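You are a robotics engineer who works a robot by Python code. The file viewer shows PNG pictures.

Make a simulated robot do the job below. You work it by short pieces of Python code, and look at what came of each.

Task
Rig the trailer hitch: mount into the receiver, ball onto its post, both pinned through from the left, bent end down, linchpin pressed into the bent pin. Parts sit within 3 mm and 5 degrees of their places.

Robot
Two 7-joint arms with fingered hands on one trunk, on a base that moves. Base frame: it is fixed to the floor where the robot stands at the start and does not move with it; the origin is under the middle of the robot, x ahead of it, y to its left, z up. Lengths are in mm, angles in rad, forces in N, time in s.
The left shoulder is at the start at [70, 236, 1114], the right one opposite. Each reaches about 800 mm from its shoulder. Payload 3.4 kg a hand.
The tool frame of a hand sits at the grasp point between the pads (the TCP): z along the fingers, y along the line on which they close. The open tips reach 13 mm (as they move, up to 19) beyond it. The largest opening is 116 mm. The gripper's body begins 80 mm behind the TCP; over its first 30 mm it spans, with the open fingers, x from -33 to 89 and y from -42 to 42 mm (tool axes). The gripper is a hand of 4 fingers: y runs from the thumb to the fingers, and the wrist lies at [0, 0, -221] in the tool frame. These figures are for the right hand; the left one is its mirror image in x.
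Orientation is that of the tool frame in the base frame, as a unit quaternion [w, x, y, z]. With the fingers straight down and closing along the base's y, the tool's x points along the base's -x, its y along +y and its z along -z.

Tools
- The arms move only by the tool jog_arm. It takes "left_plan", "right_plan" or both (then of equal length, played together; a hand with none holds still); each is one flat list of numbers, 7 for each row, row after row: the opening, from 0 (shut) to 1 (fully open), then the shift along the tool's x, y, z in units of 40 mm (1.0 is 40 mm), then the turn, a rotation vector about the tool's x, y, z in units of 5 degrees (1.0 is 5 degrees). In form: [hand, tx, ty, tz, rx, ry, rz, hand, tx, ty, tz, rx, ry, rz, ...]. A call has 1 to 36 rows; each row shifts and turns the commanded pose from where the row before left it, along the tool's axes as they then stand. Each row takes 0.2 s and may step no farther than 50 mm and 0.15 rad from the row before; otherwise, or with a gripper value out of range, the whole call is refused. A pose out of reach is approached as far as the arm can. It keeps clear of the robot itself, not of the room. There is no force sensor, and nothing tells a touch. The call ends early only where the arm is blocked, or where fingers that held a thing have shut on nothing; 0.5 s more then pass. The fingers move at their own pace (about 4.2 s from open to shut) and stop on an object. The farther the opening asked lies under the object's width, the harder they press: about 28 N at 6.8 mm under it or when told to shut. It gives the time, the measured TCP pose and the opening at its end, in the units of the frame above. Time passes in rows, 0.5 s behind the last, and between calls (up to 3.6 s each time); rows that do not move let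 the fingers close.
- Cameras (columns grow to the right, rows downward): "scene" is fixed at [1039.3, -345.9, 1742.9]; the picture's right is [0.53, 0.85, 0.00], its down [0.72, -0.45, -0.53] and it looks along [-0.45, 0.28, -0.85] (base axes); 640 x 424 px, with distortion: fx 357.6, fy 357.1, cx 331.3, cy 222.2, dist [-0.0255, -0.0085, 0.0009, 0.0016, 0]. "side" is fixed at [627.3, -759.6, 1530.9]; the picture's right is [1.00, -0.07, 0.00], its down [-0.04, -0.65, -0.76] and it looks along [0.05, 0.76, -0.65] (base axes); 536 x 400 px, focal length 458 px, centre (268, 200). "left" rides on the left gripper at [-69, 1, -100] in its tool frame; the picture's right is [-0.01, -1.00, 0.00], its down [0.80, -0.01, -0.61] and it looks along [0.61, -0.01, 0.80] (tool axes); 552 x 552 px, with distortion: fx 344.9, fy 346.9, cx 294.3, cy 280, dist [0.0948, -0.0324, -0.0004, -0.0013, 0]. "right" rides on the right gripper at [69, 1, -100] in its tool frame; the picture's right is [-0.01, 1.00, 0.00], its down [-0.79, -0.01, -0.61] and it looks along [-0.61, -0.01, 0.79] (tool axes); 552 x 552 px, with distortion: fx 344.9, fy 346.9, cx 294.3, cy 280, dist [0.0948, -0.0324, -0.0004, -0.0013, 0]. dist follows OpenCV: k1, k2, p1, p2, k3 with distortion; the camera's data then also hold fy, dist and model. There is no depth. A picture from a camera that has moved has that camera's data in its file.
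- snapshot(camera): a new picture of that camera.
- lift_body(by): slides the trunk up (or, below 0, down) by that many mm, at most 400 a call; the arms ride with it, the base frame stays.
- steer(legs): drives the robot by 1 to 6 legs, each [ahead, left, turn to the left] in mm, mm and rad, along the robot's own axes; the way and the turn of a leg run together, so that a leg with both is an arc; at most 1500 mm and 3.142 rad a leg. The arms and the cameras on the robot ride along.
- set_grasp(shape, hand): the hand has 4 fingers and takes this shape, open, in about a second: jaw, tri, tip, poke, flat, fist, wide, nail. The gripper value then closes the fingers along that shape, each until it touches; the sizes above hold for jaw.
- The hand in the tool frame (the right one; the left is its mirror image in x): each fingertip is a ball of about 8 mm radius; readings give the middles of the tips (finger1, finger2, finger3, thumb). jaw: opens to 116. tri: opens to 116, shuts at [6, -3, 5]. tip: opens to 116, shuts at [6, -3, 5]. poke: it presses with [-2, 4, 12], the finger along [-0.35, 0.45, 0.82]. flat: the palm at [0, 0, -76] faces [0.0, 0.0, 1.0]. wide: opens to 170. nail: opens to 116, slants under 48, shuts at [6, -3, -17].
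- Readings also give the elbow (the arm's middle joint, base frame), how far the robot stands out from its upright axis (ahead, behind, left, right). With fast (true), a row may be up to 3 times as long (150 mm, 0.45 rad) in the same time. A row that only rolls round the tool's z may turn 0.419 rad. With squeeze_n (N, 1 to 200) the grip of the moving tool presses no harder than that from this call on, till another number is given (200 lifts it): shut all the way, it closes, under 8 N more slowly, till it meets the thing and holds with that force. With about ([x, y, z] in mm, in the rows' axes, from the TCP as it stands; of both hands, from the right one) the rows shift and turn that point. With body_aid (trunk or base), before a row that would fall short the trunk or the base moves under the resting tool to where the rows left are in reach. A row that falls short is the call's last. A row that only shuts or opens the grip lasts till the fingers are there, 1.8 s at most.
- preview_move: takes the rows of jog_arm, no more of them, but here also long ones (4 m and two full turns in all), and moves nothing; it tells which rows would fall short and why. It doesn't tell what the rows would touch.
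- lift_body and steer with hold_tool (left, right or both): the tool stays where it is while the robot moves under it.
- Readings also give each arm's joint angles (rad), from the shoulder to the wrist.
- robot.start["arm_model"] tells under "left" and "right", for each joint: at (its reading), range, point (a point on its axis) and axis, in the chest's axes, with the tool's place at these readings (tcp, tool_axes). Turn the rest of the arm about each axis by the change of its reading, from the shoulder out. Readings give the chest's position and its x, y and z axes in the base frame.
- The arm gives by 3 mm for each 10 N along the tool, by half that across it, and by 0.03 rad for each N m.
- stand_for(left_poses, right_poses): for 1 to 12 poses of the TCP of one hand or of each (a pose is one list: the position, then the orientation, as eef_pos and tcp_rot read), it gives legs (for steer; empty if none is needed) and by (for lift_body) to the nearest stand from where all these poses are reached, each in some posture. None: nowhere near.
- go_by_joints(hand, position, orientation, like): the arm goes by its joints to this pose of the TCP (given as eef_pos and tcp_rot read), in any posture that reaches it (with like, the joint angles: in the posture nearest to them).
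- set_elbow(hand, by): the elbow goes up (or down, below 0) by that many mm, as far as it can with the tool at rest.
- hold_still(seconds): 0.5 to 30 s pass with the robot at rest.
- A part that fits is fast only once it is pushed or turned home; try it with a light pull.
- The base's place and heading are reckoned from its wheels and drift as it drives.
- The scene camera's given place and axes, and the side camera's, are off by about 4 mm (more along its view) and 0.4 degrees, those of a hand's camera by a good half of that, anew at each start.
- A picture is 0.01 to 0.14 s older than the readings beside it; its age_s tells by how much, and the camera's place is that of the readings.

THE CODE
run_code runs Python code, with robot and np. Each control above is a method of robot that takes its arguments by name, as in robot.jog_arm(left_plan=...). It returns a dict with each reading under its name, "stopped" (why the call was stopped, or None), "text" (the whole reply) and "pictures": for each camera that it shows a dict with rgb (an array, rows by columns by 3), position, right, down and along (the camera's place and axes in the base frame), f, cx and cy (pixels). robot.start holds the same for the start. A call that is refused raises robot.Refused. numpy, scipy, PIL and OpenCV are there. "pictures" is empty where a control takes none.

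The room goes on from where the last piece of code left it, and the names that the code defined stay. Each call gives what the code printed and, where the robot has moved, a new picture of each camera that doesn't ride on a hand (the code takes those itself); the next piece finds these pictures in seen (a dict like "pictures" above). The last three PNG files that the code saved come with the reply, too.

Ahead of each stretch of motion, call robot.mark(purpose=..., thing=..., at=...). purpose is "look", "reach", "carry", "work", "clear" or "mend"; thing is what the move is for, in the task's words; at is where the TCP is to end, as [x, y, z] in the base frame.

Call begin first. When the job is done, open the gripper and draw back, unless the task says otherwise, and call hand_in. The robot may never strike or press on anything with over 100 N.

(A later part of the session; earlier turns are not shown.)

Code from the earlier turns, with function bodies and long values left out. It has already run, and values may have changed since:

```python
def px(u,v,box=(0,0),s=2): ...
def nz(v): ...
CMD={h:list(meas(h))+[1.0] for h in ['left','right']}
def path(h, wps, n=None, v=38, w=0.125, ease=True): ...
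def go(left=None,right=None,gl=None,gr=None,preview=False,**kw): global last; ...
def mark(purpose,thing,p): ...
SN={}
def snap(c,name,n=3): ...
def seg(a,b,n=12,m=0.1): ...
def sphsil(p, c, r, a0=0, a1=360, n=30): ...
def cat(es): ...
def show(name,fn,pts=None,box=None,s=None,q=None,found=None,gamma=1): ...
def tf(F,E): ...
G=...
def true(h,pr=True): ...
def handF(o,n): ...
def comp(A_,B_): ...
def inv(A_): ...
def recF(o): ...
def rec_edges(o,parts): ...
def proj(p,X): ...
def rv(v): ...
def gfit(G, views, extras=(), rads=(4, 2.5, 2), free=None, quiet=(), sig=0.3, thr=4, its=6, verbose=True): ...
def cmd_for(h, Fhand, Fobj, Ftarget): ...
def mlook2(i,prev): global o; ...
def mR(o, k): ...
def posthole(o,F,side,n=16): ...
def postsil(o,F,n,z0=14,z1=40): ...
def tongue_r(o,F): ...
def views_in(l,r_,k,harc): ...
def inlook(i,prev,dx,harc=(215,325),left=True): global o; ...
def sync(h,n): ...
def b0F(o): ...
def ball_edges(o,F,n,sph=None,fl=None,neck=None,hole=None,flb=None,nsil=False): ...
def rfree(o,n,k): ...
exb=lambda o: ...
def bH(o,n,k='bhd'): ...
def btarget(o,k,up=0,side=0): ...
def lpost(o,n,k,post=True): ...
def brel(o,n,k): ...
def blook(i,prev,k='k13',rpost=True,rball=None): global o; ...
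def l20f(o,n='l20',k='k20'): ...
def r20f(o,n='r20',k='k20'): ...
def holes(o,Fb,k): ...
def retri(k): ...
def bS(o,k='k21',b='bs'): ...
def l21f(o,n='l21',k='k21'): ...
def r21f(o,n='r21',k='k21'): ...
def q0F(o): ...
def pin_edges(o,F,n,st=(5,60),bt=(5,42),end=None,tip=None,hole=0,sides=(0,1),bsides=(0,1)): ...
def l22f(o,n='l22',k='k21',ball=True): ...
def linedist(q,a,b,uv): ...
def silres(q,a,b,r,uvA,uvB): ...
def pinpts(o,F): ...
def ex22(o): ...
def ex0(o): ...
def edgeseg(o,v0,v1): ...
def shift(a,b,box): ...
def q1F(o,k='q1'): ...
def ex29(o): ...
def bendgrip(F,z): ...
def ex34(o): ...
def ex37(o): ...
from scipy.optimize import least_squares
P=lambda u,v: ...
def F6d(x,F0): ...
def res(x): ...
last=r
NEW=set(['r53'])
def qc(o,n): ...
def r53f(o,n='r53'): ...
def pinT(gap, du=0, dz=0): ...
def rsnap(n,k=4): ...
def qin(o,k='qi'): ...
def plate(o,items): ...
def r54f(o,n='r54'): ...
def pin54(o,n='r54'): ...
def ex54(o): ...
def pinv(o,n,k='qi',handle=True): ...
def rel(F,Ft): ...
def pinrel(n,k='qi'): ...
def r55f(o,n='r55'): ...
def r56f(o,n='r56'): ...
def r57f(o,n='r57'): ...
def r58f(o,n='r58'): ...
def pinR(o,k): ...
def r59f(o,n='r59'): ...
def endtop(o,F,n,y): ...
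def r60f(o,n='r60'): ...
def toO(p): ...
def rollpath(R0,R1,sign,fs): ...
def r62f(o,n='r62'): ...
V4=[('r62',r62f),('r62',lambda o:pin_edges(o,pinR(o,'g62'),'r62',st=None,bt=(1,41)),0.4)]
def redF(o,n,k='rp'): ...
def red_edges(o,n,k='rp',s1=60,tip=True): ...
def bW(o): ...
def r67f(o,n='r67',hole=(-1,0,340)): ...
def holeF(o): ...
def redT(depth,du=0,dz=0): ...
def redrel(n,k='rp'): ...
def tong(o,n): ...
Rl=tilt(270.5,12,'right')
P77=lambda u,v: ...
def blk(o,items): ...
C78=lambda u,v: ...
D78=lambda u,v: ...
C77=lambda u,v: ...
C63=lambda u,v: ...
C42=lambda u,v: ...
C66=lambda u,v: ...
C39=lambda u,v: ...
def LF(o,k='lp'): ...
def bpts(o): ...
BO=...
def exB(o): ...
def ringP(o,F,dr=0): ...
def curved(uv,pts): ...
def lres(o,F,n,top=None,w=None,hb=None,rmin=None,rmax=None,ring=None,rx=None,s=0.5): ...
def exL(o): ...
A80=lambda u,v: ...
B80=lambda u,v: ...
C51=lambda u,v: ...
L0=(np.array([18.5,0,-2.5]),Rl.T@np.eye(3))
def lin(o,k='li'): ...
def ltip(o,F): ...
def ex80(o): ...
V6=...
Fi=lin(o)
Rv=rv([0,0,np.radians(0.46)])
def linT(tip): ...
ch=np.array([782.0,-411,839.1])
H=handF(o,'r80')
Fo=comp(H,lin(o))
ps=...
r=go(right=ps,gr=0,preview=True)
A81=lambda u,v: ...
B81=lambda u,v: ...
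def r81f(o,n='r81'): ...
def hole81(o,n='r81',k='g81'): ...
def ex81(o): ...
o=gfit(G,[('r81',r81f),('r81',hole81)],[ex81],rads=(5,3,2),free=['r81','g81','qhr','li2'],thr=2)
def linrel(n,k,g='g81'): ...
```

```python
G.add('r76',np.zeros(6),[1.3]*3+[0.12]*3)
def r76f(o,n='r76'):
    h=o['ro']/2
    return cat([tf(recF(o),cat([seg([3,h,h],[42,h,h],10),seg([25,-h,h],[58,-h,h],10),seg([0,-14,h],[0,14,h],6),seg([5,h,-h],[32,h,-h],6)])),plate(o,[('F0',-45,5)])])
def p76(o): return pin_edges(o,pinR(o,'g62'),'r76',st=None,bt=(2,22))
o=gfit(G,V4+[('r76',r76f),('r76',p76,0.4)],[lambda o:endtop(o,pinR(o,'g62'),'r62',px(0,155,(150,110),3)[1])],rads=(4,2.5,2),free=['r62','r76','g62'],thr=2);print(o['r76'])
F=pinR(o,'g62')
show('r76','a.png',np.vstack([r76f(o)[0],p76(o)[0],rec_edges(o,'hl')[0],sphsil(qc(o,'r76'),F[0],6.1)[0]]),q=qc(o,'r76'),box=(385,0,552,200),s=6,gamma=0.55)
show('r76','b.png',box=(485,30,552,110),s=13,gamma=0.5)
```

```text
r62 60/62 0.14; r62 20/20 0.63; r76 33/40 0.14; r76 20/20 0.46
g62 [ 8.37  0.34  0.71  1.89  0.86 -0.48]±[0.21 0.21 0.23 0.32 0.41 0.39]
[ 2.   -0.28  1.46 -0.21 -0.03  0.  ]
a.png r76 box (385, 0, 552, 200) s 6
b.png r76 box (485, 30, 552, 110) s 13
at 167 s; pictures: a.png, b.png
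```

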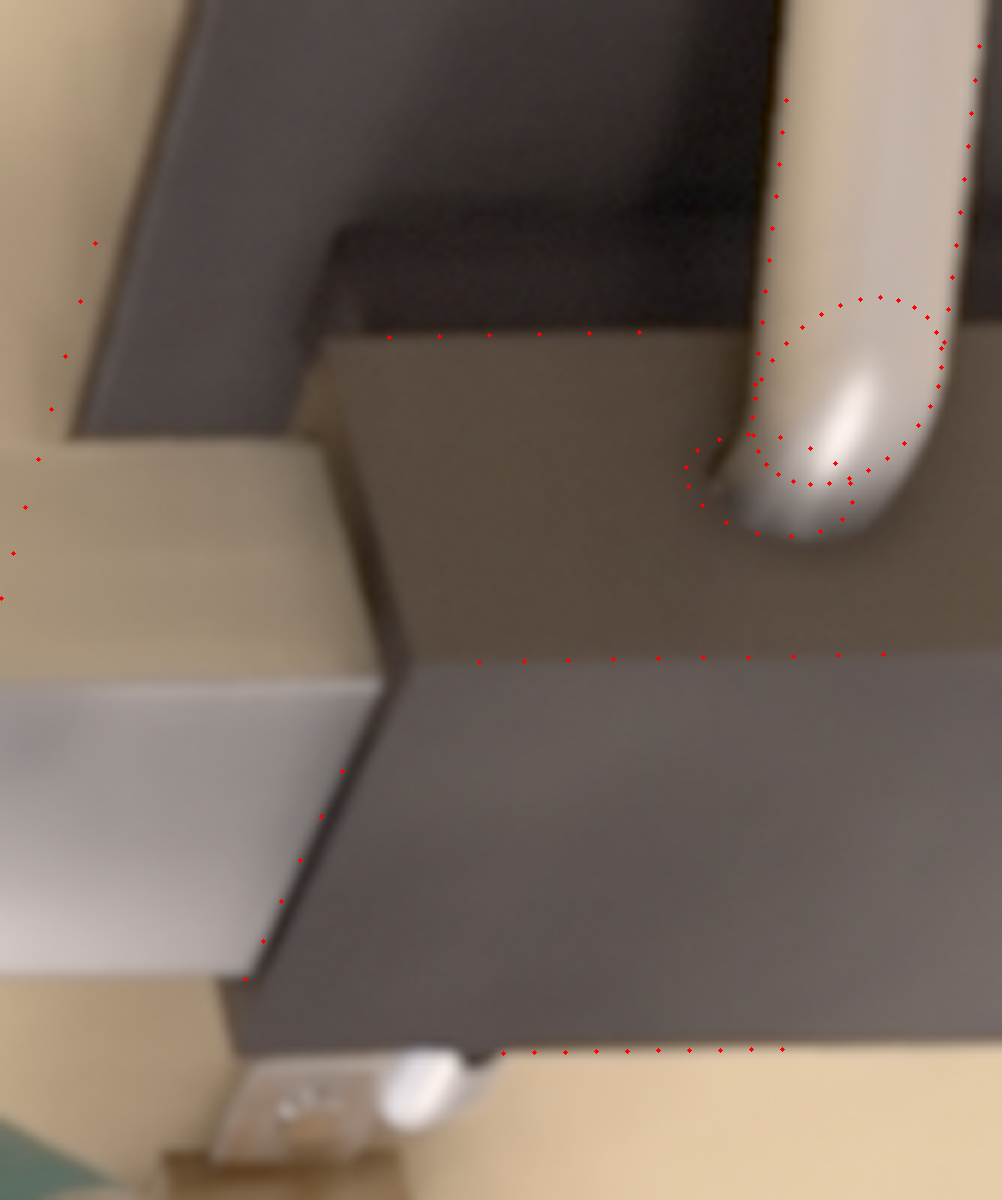

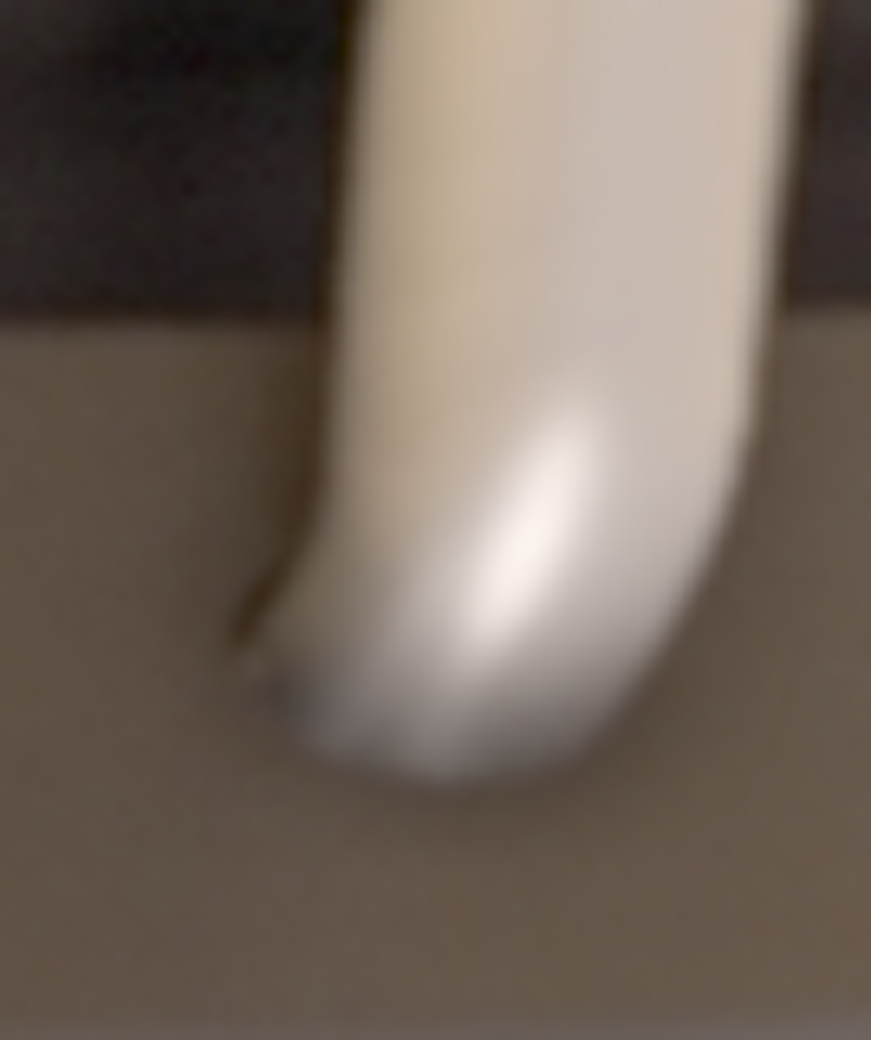

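```python
H=handF(o,'r81');Fo=comp(H,lin(o,'li2'));ch=pinpts(o,pinR(o,'g81'))['hout'];print(ch)
Rv=rv([0,0,np.arctan2(Fo[1][1,0],Fo[1][0,0])])
mark('work','linchpin',cmd_for('right',H,Fo,linT(ch+[0,0,-28]))[0])
go(right=path('right',[cmd_for('right',H,Fo,linT(ch+[0,0.2,5])),cmd_for('right',H,Fo,linT(ch+[0,0.3,1.5]))],n=3),gr=0)
true('right');rsnap('r82',6);snap('side','d_53',4)
print(shift('r81','r82',(274,200,304,230)),shift('r81','r82',(284,280,300,300)))
G.add('r82',o['r81'],[1.2]*3+[0.1]*3)
o=gfit(G,[('r82',r81f)],rads=(5,3,2),free=['r82'],thr=2);print(o['r82']);linrel('r82','li2')
F=comp(handF(o,'r82'),lin(o,'li2'))
show('r82','b.png',np.vstack([hole81(o,'r82')[0],ltip(o,F)]),q=qc(o,'r82'),box=(260,100,320,175),s=14)
```

```text
[ 781.92 -410.39  838.74]
right at [ 785.14 -432.07  889.4 ] off [ 1.63 -4.7   3.16] rot off deg [-0.09 -0.13  0.29] w 3.5 q [ 1.71  1.04 -2.07  1.89 -1.75  1.33 -2.11] elbow [ 604. -609. 1223.]
t 168.2 stopped None chest [ 296.95 -201.91 1211.6 ]
right true [ 785.04 -429.99  888.88] off [ 1.53 -2.62  2.65] [ 0.   -0.14  0.15]
(array([0., 0.]), 0.982) (array([0., 0.]), 0.999)
r82 16/38 0.03

[-0.1   0.52  2.22 -0.03  0.01 -0.03]
tip-hole [-0.32 -1.09  1.22] lean [-0.05 -0.11] hole lean [ 0.02 -0.01] ray [ 0.02 -0.44 -0.9 ]
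b.png r82 box (260, 100, 320, 175) s 14
at 168 s; pictures: scene, side, b.png
```

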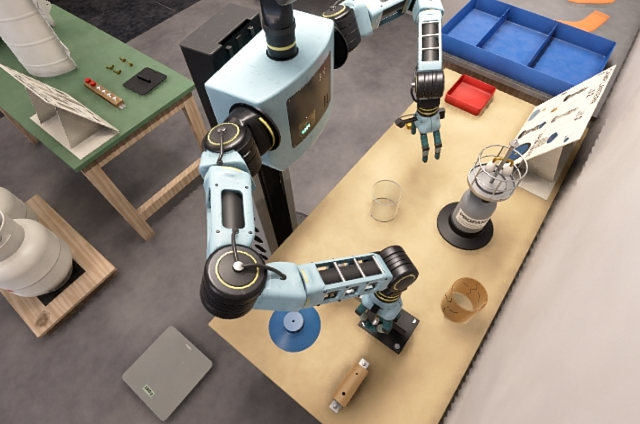

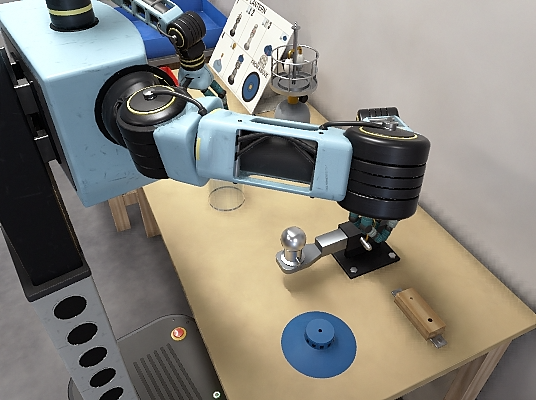

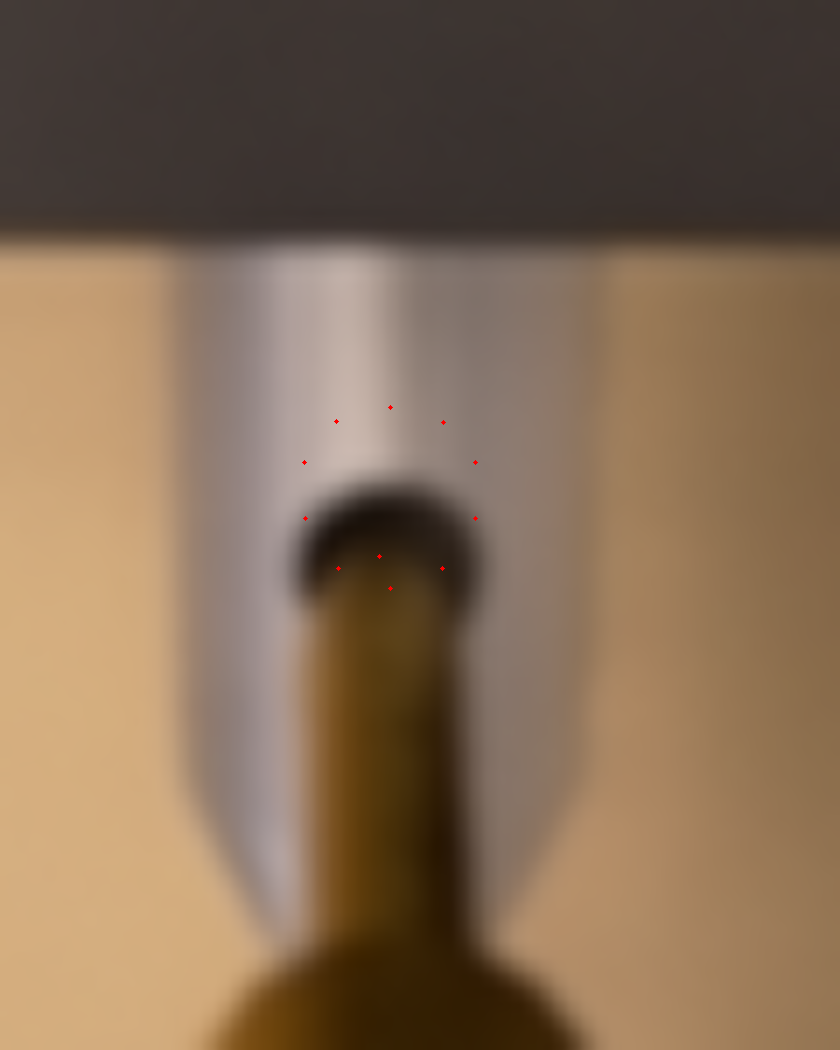

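```python
G.add('r82',np.zeros(6),[2]*3+[0.12]*3);G.v['r82']=np.array([0,-1.5,1.2,0,0,0.])
o=gfit(G,[('r82',r81f)],rads=(6,4,3,2),free=['r82'],thr=2);print(o['r82']);linrel('r82','li2')
F=comp(handF(o,'r82'),lin(o,'li2'))
show('r82','b.png',np.vstack([hole81(o,'r82')[0],ltip(o,F)]),q=qc(o,'r82'),box=(260,100,320,175),s=14)
show('d_53','a.png',box=(345,218,390,260),s=22,gamma=0.8)
```

```text
r82 38/38 0.04

[-0.08 -0.86  0.65 -0.01  0.01 -0.02]
tip-hole [-0.34  1.05  1.21] lean [-0.05 -0.14] hole lean [ 0.02 -0.01] ray [ 0.02 -0.44 -0.9 ]
b.png r82 box (260, 100, 320, 175) s 14
a.png d_53 box (345, 218, 390, 260) s 22
at 168 s; pictures: b.png, a.png
```

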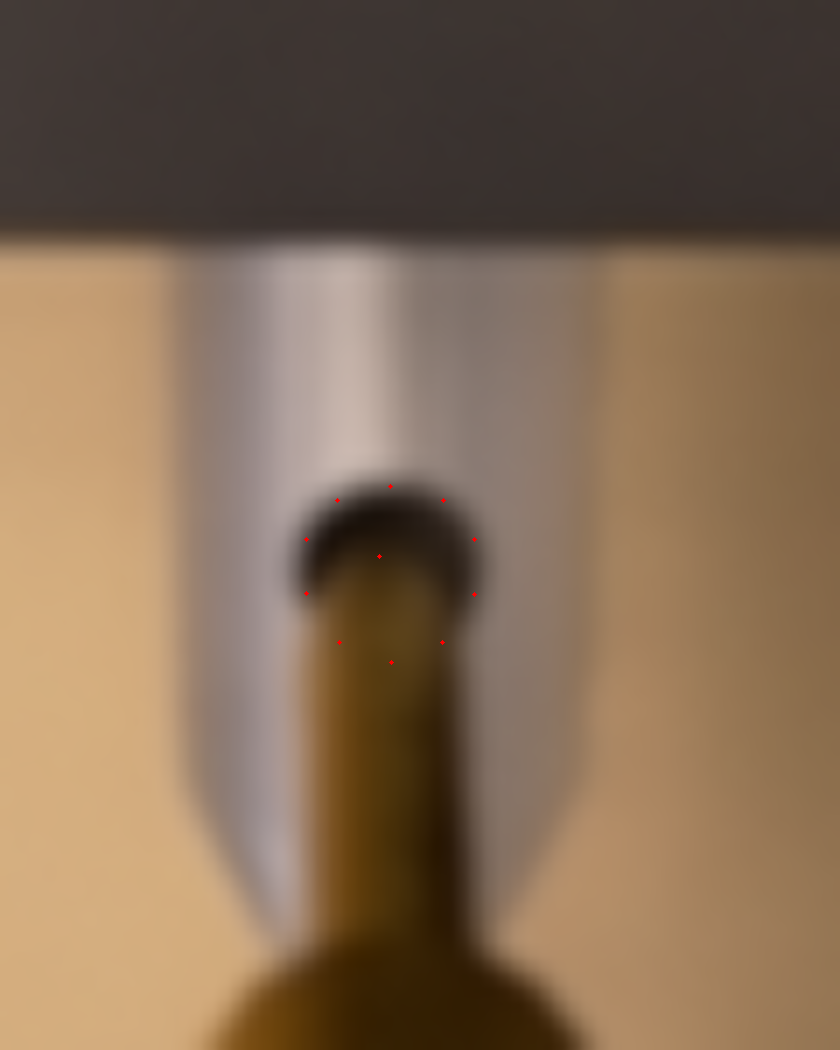

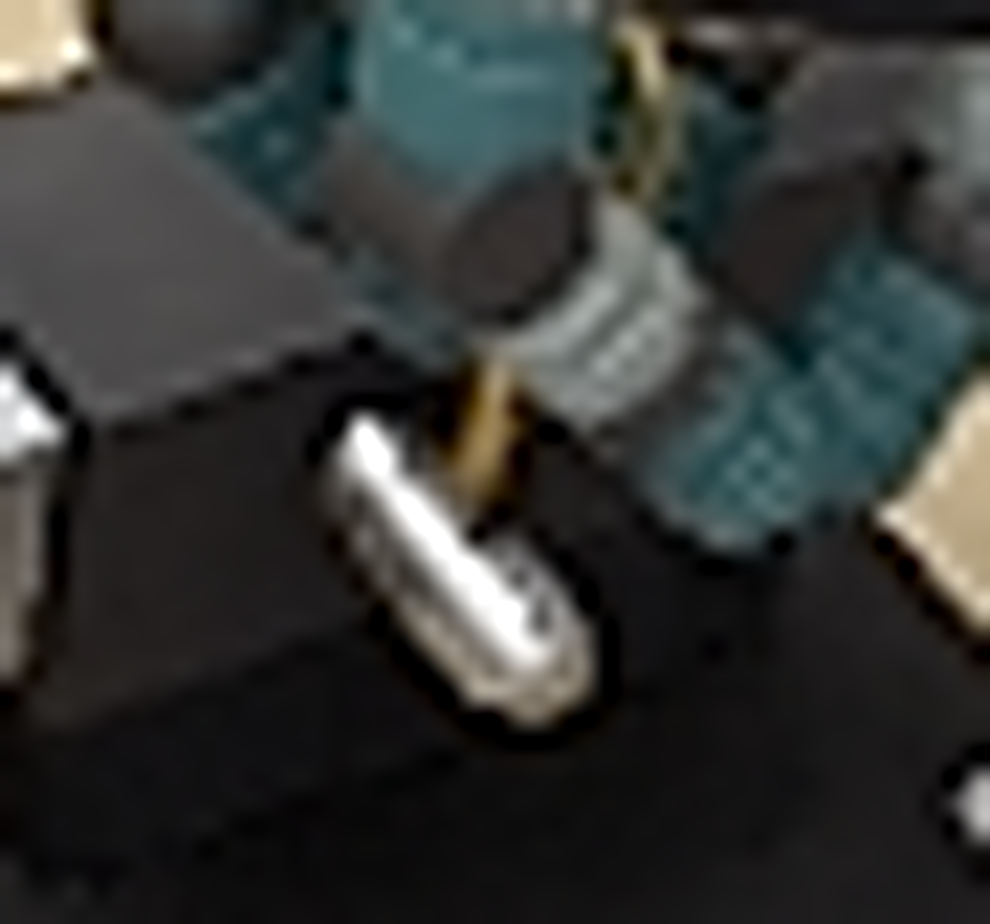

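```python
c0,R0=CMD['right'][:2]
go(right=[(c0+np.array(d),R0) for d in ([0.25,-1.0,-1.2],[0.25,-1.05,-4],[0.25,-1.05,-8.5],[0.25,-1.05,-13])],gr=0)
true('right');rsnap('r83',6);snap('side','d_54',4)
print(shift('r82','r83',(274,200,304,230)),shift('r82','r83',(284,280,300,300)))
def regrec(n,prev):
    G.add(n,np.zeros(6),[2]*3+[0.12]*3)
    # start from the pose expected from the last fit plus the commanded step
    pe=handF(o,prev)[0]+SN[n]['cmd']['right'][0]-SN[prev]['cmd']['right'][0]
    def f(x):
        oo=dict(o);oo[n]=np.r_[x,0,0,0];return handF(oo,n)[0]-pe
    G.v[n][:3]=least_squares(f,np.zeros(3)).x
    return gfit(G,[(n,r81f)],rads=(6,4,3,2),free=[n],thr=2)
o=regrec('r83','r82');linrel('r83','li2')
F=comp(handF(o,'r83'),lin(o,'li2'))
show('r83','b.png',np.vstack([hole81(o,'r83')[0],ltip(o,F)]),q=qc(o,'r83'),box=(255,110,325,230),s=9)
show('d_54','a.png',box=(345,218,390,260),s=22,gamma=0.8)
```

```text
right at [ 783.56 -432.    875.7 ] off [-0.2  -3.59  2.46] rot off deg [-0.08 -0.14  0.19] w 3.3 q [ 1.68  1.03 -2.08  1.87 -1.77  1.31 -2.1 ] elbow [ 606. -610. 1222.]
t 169.5 stopped None chest [ 296.54 -201.86 1211.7 ]
right true [ 782.32 -429.48  875.44] off [-1.44 -1.06  2.2 ] [-0.03 -0.29  0.12]
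(array([-2.6,  0.8]), 0.876) (array([-4. , -0.4]), 0.994)
r83 33/38 0.06

tip-hole [ -1.22   0.25 -12.17] lean [-0.15 -0.1 ] hole lean [ 0.02 -0.01] ray [ 0.02 -0.44 -0.9 ]
b.png r83 box (255, 110, 325, 230) s 9
a.png d_54 box (345, 218, 390, 260) s 22
at 169 s; pictures: scene, side, b.png, a.png
```

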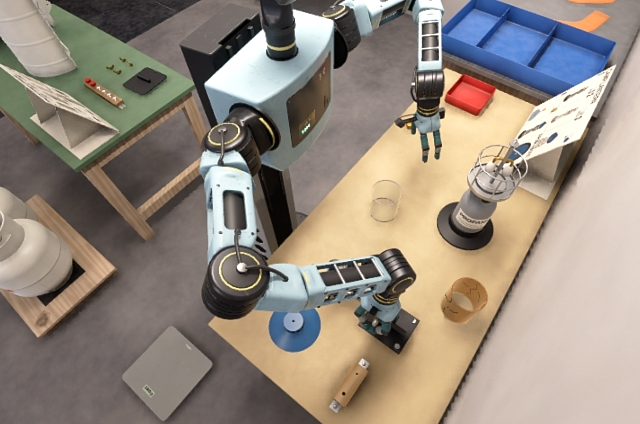

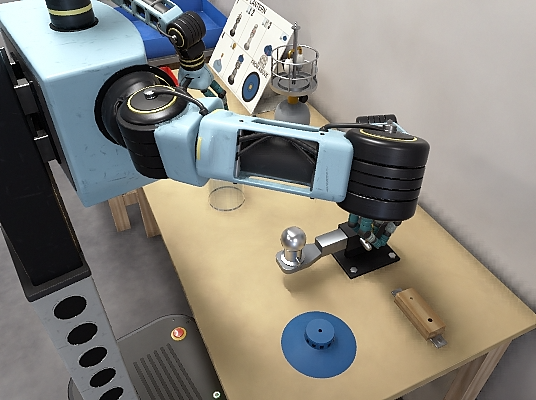

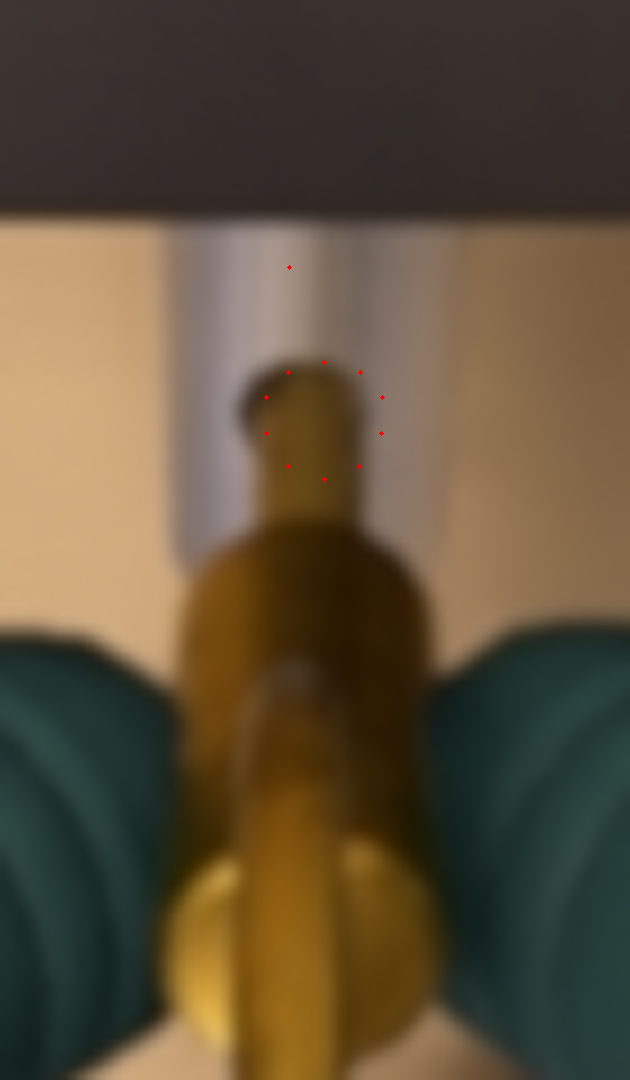

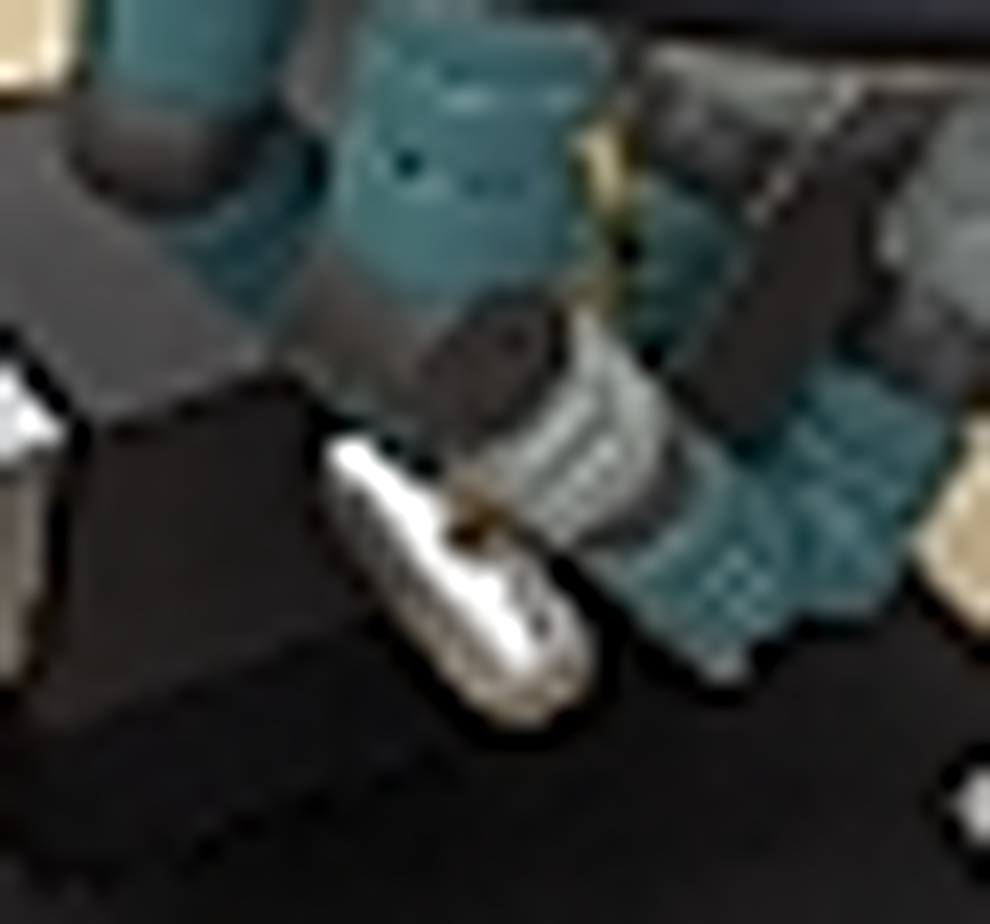

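```python
c0,R0=CMD['right'][:2]
go(right=[(c0+np.array(d),R0) for d in ([0.7,-0.1,-2],[1.1,-0.2,-6],[1.2,-0.25,-10],[1.2,-0.25,-13])],gr=0)
true('right');rsnap('r84',6);snap('side','d_55',4);print(last['right_fingertips'])
print(shift('r82','r84',(274,200,304,230)),shift('r82','r84',(284,280,300,300)))
o=regrec('r84','r83');linrel('r84','li2')
show('r84','b.png',hole81(o,'r84')[0],q=qc(o,'r84'),box=(245,125,335,320),s=6,gamma=0.8)
show('d_55','a.png',box=(345,222,390,264),s=22,gamma=0.8)
```

```text
right at [ 783.96 -430.66  865.7 ] off [-0.99 -1.99  5.46] rot off deg [ 0.24 -0.21  0.04] w 3.6 q [ 1.66  1.02 -2.08  1.85 -1.78  1.28 -2.1 ] elbow [ 607. -607. 1213.]
t 170.6 stopped None chest [ 295.29 -201.49 1212.1 ]
right true [ 784.96 -430.43  866.7 ] off [-0.   -1.77  6.46] [ 0.13 -0.41  0.21]
[[19.2, 10.0, 5.3], [-19.3, 4.9, 4.5], [-19.2, -6.4, 3.0], [18.7, -10.5, 4.1]]
(array([-0.8,  3.6]), 0.942) (array([0. , 4.2]), 0.995)
r84 30/38 0.06

tip-hole [  0.56   1.35 -20.49] lean [-0.29 -0.27] hole lean [ 0.02 -0.01] ray [ 0.02 -0.44 -0.9 ]
b.png r84 box (245, 125, 335, 320) s 6
a.png d_55 box (345, 222, 390, 264) s 22
at 171 s; pictures: scene, side, b.png, a.png
```

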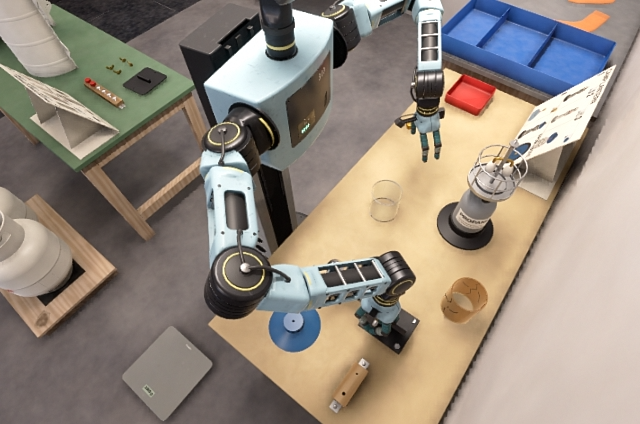

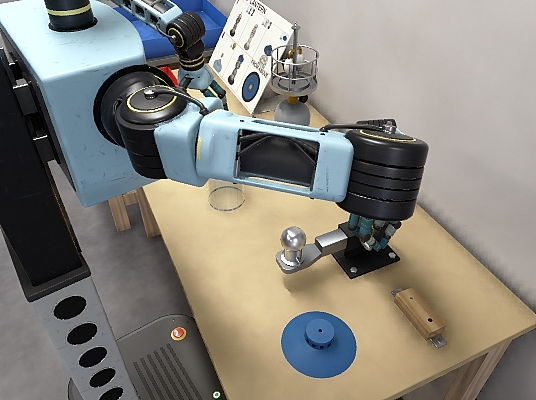

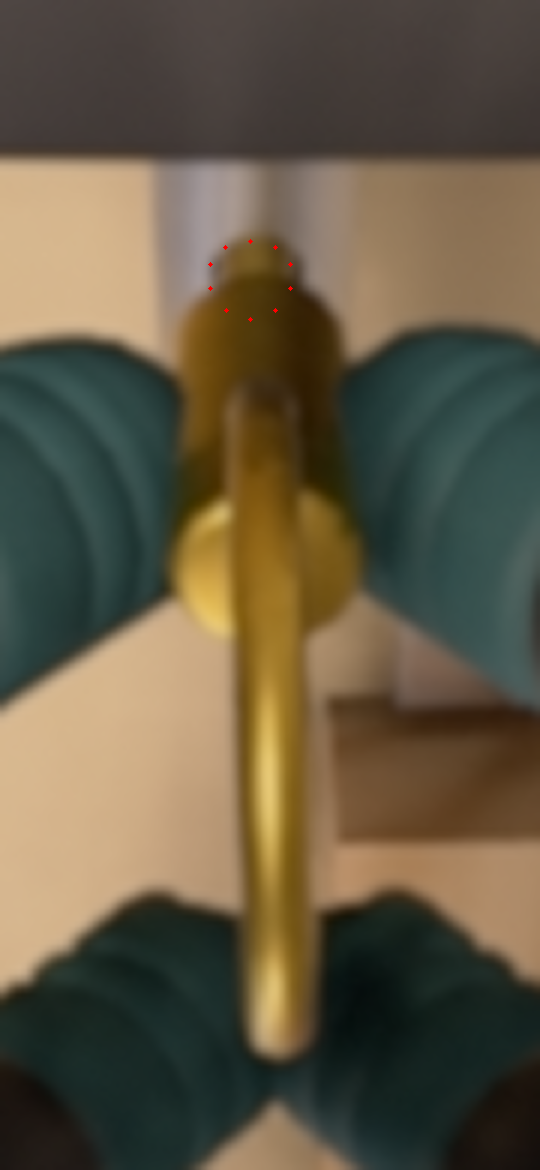

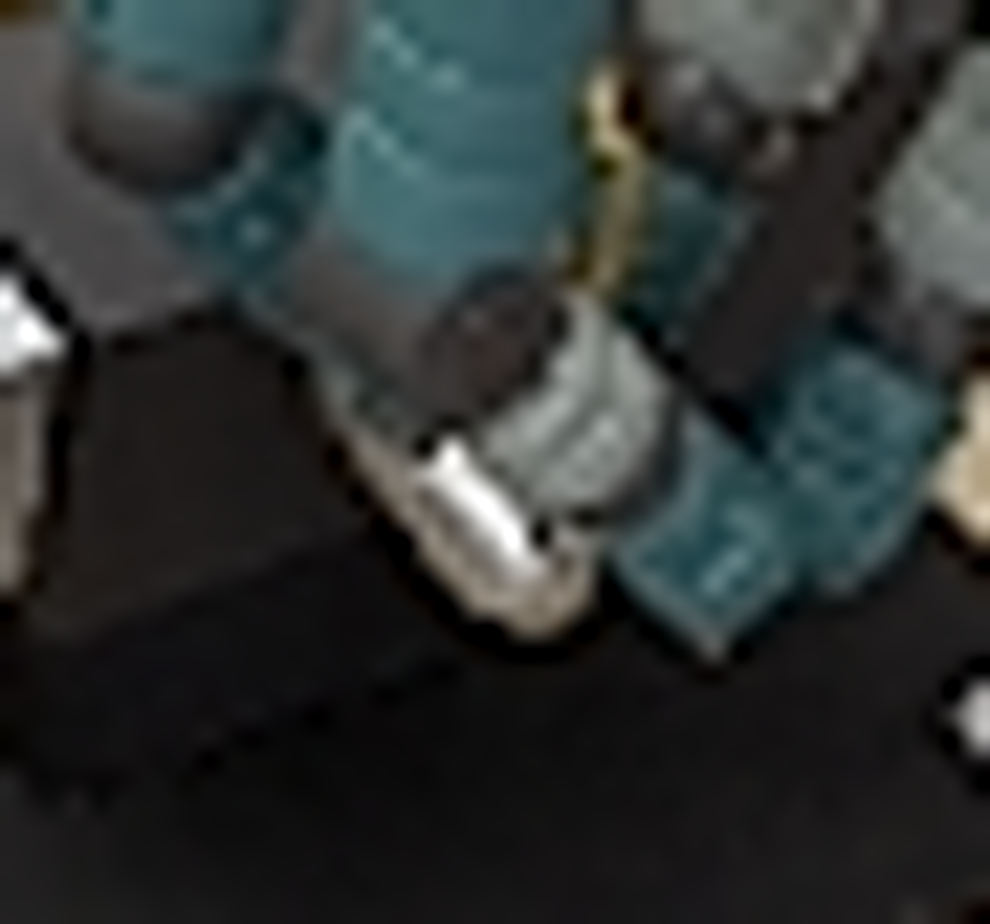

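```python
E84=lambda u,v:px(u,v,(245,125),6)
def linstate(n,top,w,hb,rmin,rmax,rim=None,pinx=None):
    q=qc(o,n)
    def res(x):
        F=(x[:3],rv(np.radians(x[3:6])));hh=ch+[x[6],x[7],0];ax=F[1].T@(hh-F[0])
        r=[lres(o,F,n,top,w,hb,rmin,rmax),ax[:2]/0.3,x[3:6]/[2,4,5],x[6:8]/[0.7,0.8]]
        if rim is not None: r.append((proj(q,(hh+[0,2.5,0.15])[None])[0]-rim)/0.5)
        return np.concatenate(r)
    s=least_squares(res,np.r_[ch+[0,0,28],0,0,0,0,0]);x=s.x;sd=np.sqrt(np.diag(np.linalg.inv(s.jac.T@s.jac)))
    print(n,'proud %.2f ±%.2f'%(x[2]-o['ld'][1]-ch[2]-0.2,sd[2]),'top-hole',(x[:2]-ch[:2]).round(2),'lean u,v %.1f %.1f'%(x[4],-x[3]),'hole moved',x[6:8].round(2),'res',np.abs(s.fun).max().round(1))
    H=handF(o,n);print(' tips below top',((x[:3]-(H[0]+H[1]@[19,0,4.8]))).round(2))
linstate('r84',E84(268,564),192/6,E84(260,272),E84(262,372),E84(279,1061),E84(258,235))
```

```text
r84 proud 8.91 ±0.37 top-hole [0.21 1.4 ] lean u,v -0.4 1.2 hole moved [0.41 0.5 ] res 1.9
 tips below top [-0.48  1.07  9.96]
at 171 s; pictures: none, as the robot has not moved
```

```python
c0,R0=CMD['right'][:2]
go(right=[(c0+np.array(d),R0) for d in ([0,0,0],[0,-0.4,0],[-0.1,-0.9,-2],[-0.2,-1.2,-4.5],[-0.2,-1.3,-7],[-0.2,-1.3,-9])],gr=0,squeeze_n=14)
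true('right');rsnap('r85',6);snap('side','d_56',4);print(last['right_fingertips'])
print(shift('r84','r85',(274,204,304,234)),shift('r84','r85',(284,284,300,304)))
o=regrec('r85','r84');linrel('r85','li2')
show('r85','b.png',hole81(o,'r85')[0],q=qc(o,'r85'),box=(245,125,335,320),s=6,gamma=0.8)
show('d_56','a.png',box=(345,222,390,264),s=22,gamma=0.8)
```

```text
right at [ 785.66 -431.84  856.7 ] off [ 0.9  -1.87  5.46] rot off deg [ 0.24 -0.21  0.04] w 4.8 q [ 1.64  1.01 -2.09  1.83 -1.79  1.26 -2.1 ] elbow [ 609. -608. 1210.]
t 172.2 stopped None chest [ 295.53 -201.15 1212.  ]
right true [ 785.51 -429.8   856.23] off [0.75 0.16 4.99] [ 0.11 -0.26  0.2 ]
[[19.5, 8.9, 4.2], [-19.5, 4.6, 3.3], [-19.2, -6.4, 3.0], [18.2, -10.5, 4.2]]
(array([2.2, 1.8]), 0.963) (array([4.6, 3.6]), 0.99)
r85 30/38 0.08

tip-hole [  1.32   0.5  -30.32] lean [-0.14 -0.24] hole lean [ 0.02 -0.01] ray [ 0.02 -0.44 -0.9 ]
b.png r85 box (245, 125, 335, 320) s 6
a.png d_56 box (345, 222, 390, 264) s 22
at 172 s; pictures: scene, side, b.png, a.png
```

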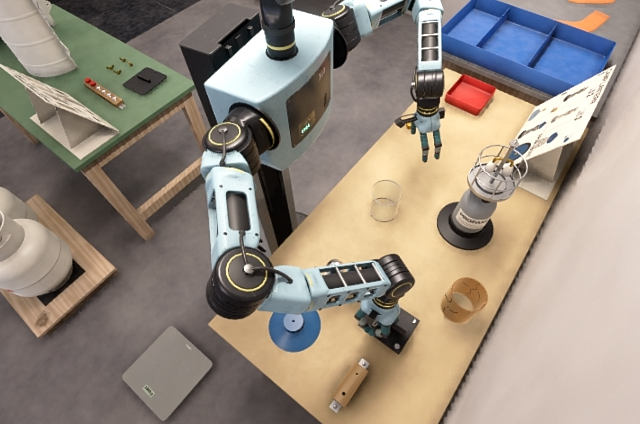

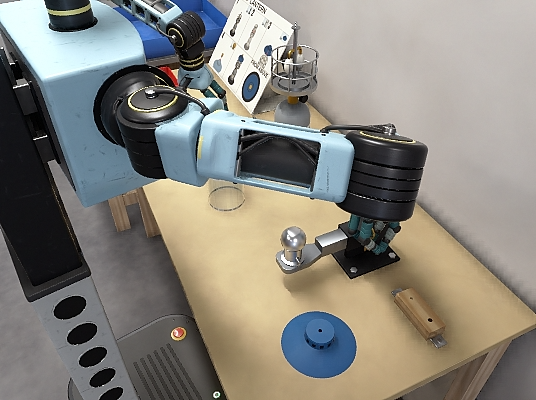

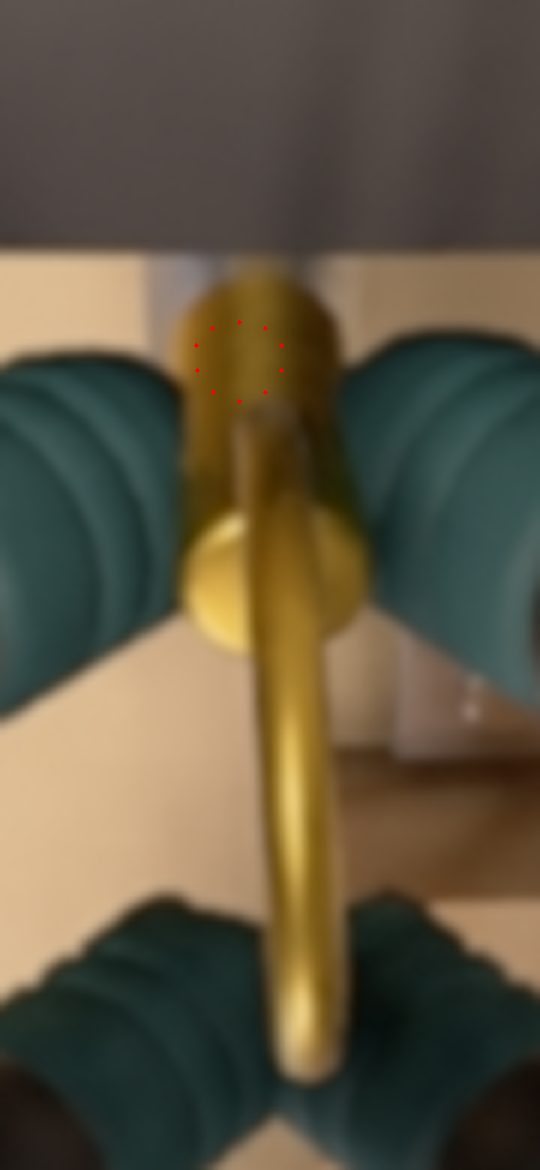

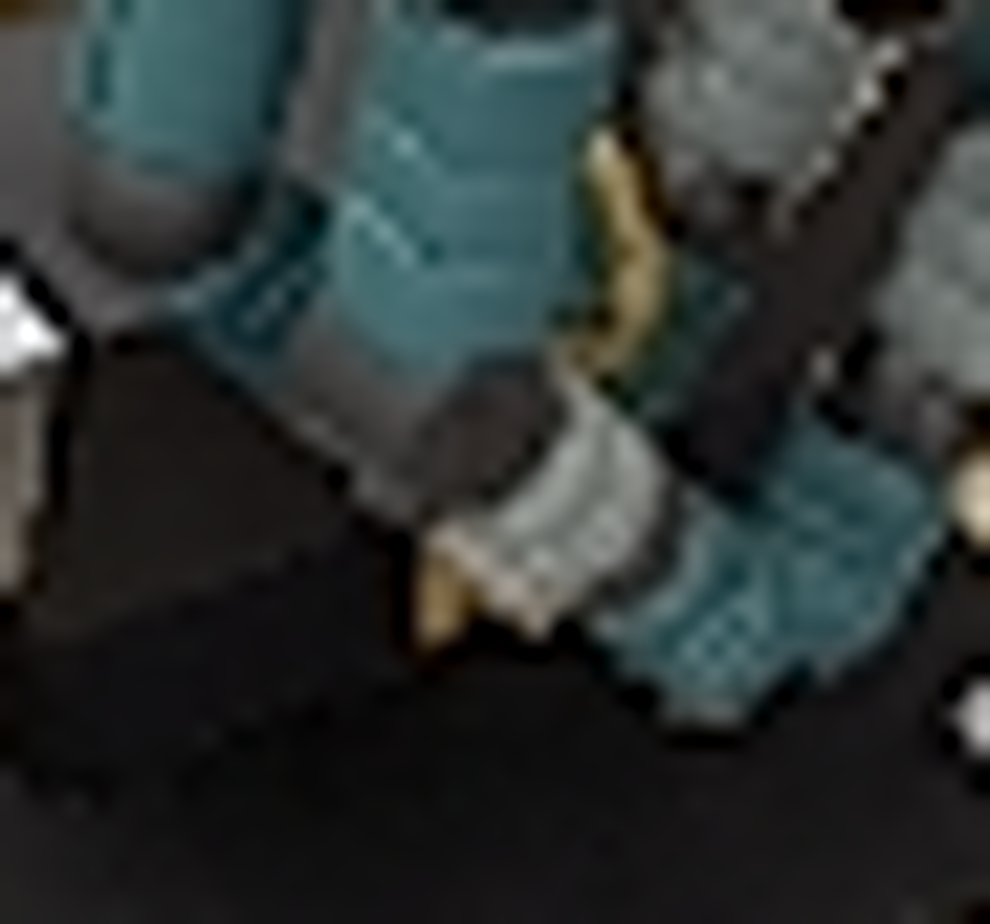

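```python
linstate('r85',E84(277,579),194/6,E84(257,276),E84(268,398),E84(308,1082))
print(handF(o,'r85')[0]-CMD['right'][0],handF(o,'r84')[0]-SN['r84']['cmd']['right'][0],handF(o,'r83')[0]-SN['r83']['cmd']['right'][0],handF(o,'r82')[0]-SN['r82']['cmd']['right'][0])
snap('left','l40',4);NEW.add('l40');snap('scene','s_56',4)
show('l40','a.png',s=2);show('r85','b.png',box=(255,155,325,240),s=11,gamma=0.7)
```

```text
r85 proud -0.04 ±0.39 top-hole [1.51 0.35] lean u,v 1.4 -0.9 hole moved [0.84 0.57] res 1.9
 tips below top [-0.04  0.85 10.84]
[-1.07  1.31  5.02] [-2.15  0.84  5.84] [-2.63 -0.37  1.21] [-1.43 -0.65  1.58]
a.png l40 box (0, 0, 552, 552) s 2
b.png r85 box (255, 155, 325, 240) s 11
at 172 s; pictures: a.png, b.png
```

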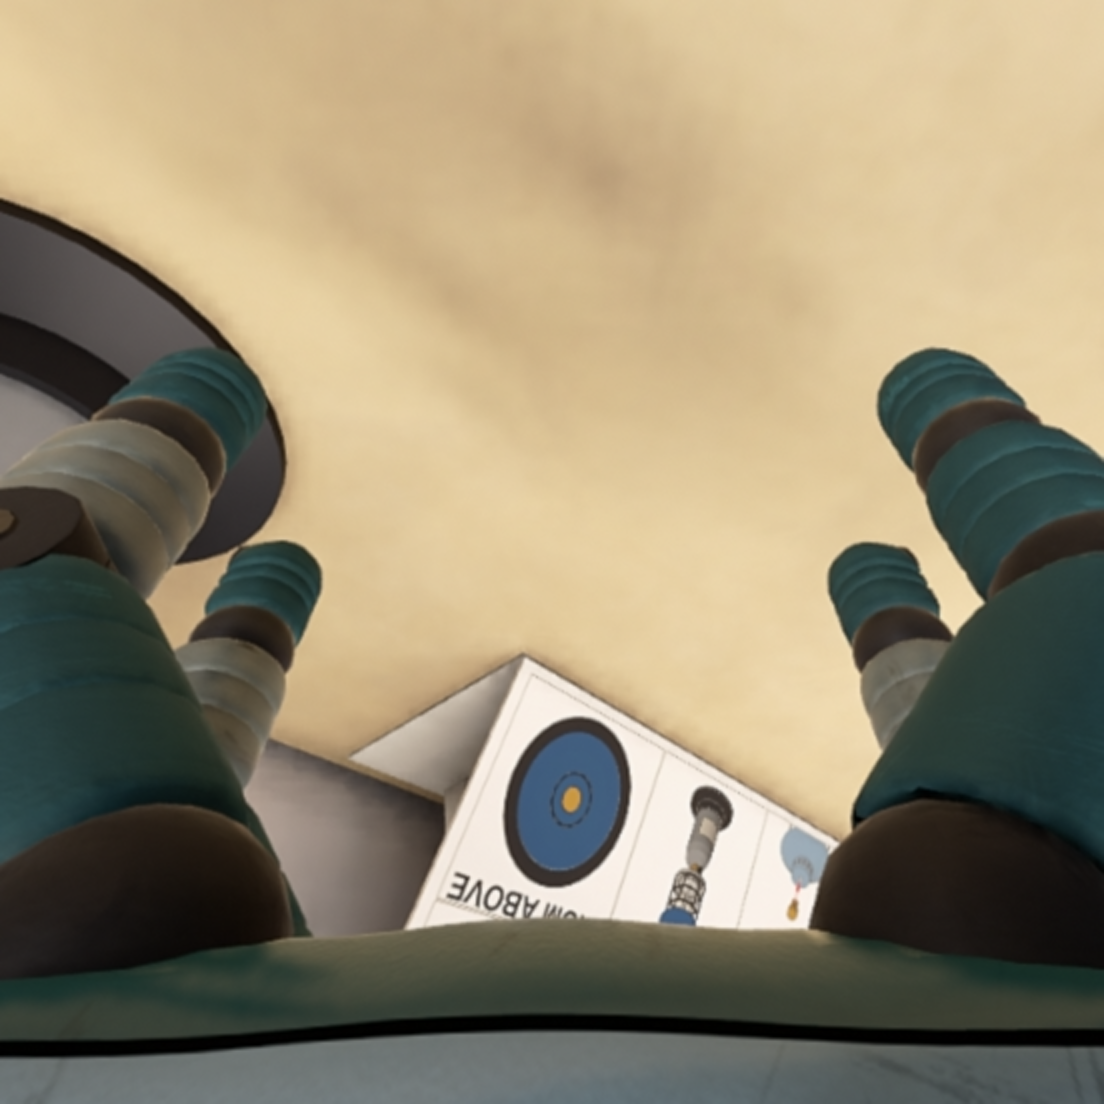

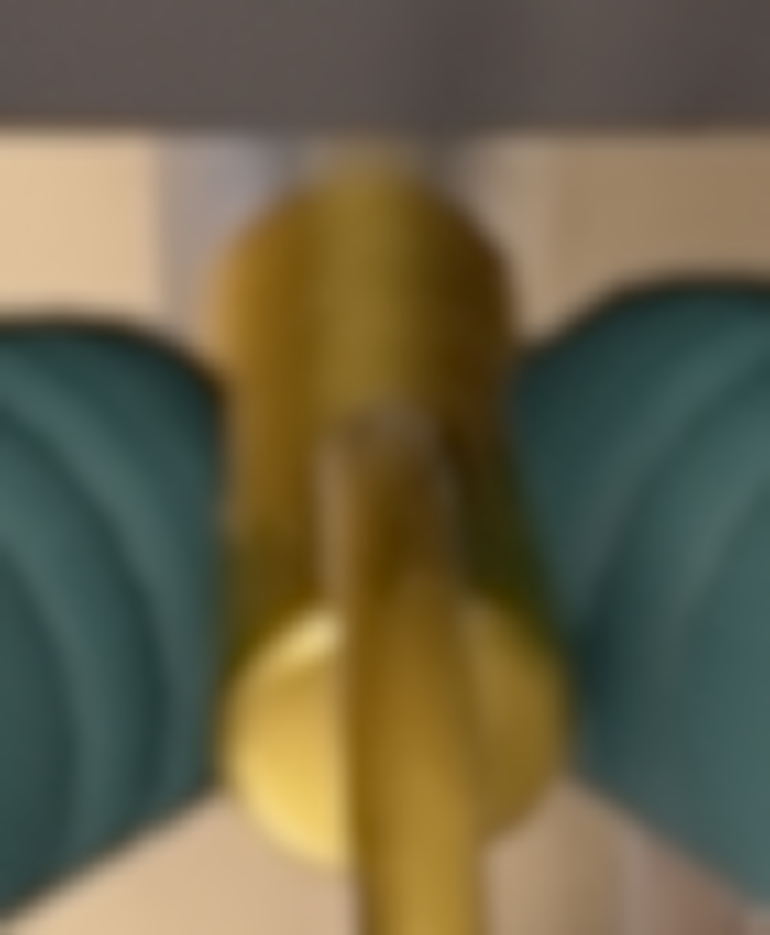

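```python
c0,R0=CMD['right'][:2]
go(right=[(c0+np.array(d),R0) for d in ([-0.4,-0.5,-1.3],[-0.7,-0.9,-2.5])],gr=0)
true('right');rsnap('r86',6);snap('side','d_57',4);print(last['right_fingertips'])
s1=shift('r85','r86',(274,206,308,236));s2=shift('r85','r86',(286,288,305,309));s3=shift('r85','r86',(273,172,303,190));print(s1,s2,s3,'tip in side',shift('d_56','d_57',(361,247,367,254)))
o=regrec('r86','r85');linrel('r86','li2');print(handF(o,'r86')[0]-handF(o,'r85')[0],handF(o,'r86')[0]-CMD['right'][0])
show('r86','b.png',hole81(o,'r86')[0],q=qc(o,'r86'),box=(245,125,335,320),s=6,gamma=0.8)
show('d_57','a.png',box=(345,222,390,264),s=22,gamma=0.8)
```

```text
right at [ 785.14 -432.07  856.2 ] off [ 1.08 -1.2   7.46] rot off deg [ 0.37 -0.38  0.22] w 4.6 q [ 1.64  1.01 -2.09  1.83 -1.8   1.25 -2.1 ] elbow [ 607. -605. 1210.]
t 172.9 stopped None chest [ 295.06 -200.98 1212.1 ]
right true [ 786.   -430.45  855.98] off [1.95 0.42 7.24] [ 0.34 -0.35  0.2 ]
[[19.5, 8.9, 4.2], [-19.5, 4.6, 3.3], [-19.2, -6.4, 3.0], [18.2, -10.5, 4.2]]
(array([-0.8,  0.4]), 0.991) (array([-2. ,  0.6]), 0.995) (array([ 0.4, -0.4]), 0.992) tip in side (array([-0.2,  0.4]), 0.965)
r86 30/38 0.07

tip-hole [  0.99   0.68 -30.52] lean [-0.23 -0.47] hole lean [ 0.02 -0.01] ray [ 0.02 -0.44 -0.9 ]
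[-0.41 -0.01 -0.28] [-0.78  2.19  7.24]
b.png r86 box (245, 125, 335, 320) s 6
a.png d_57 box (345, 222, 390, 264) s 22
at 173 s; pictures: scene, side, b.png, a.png
```

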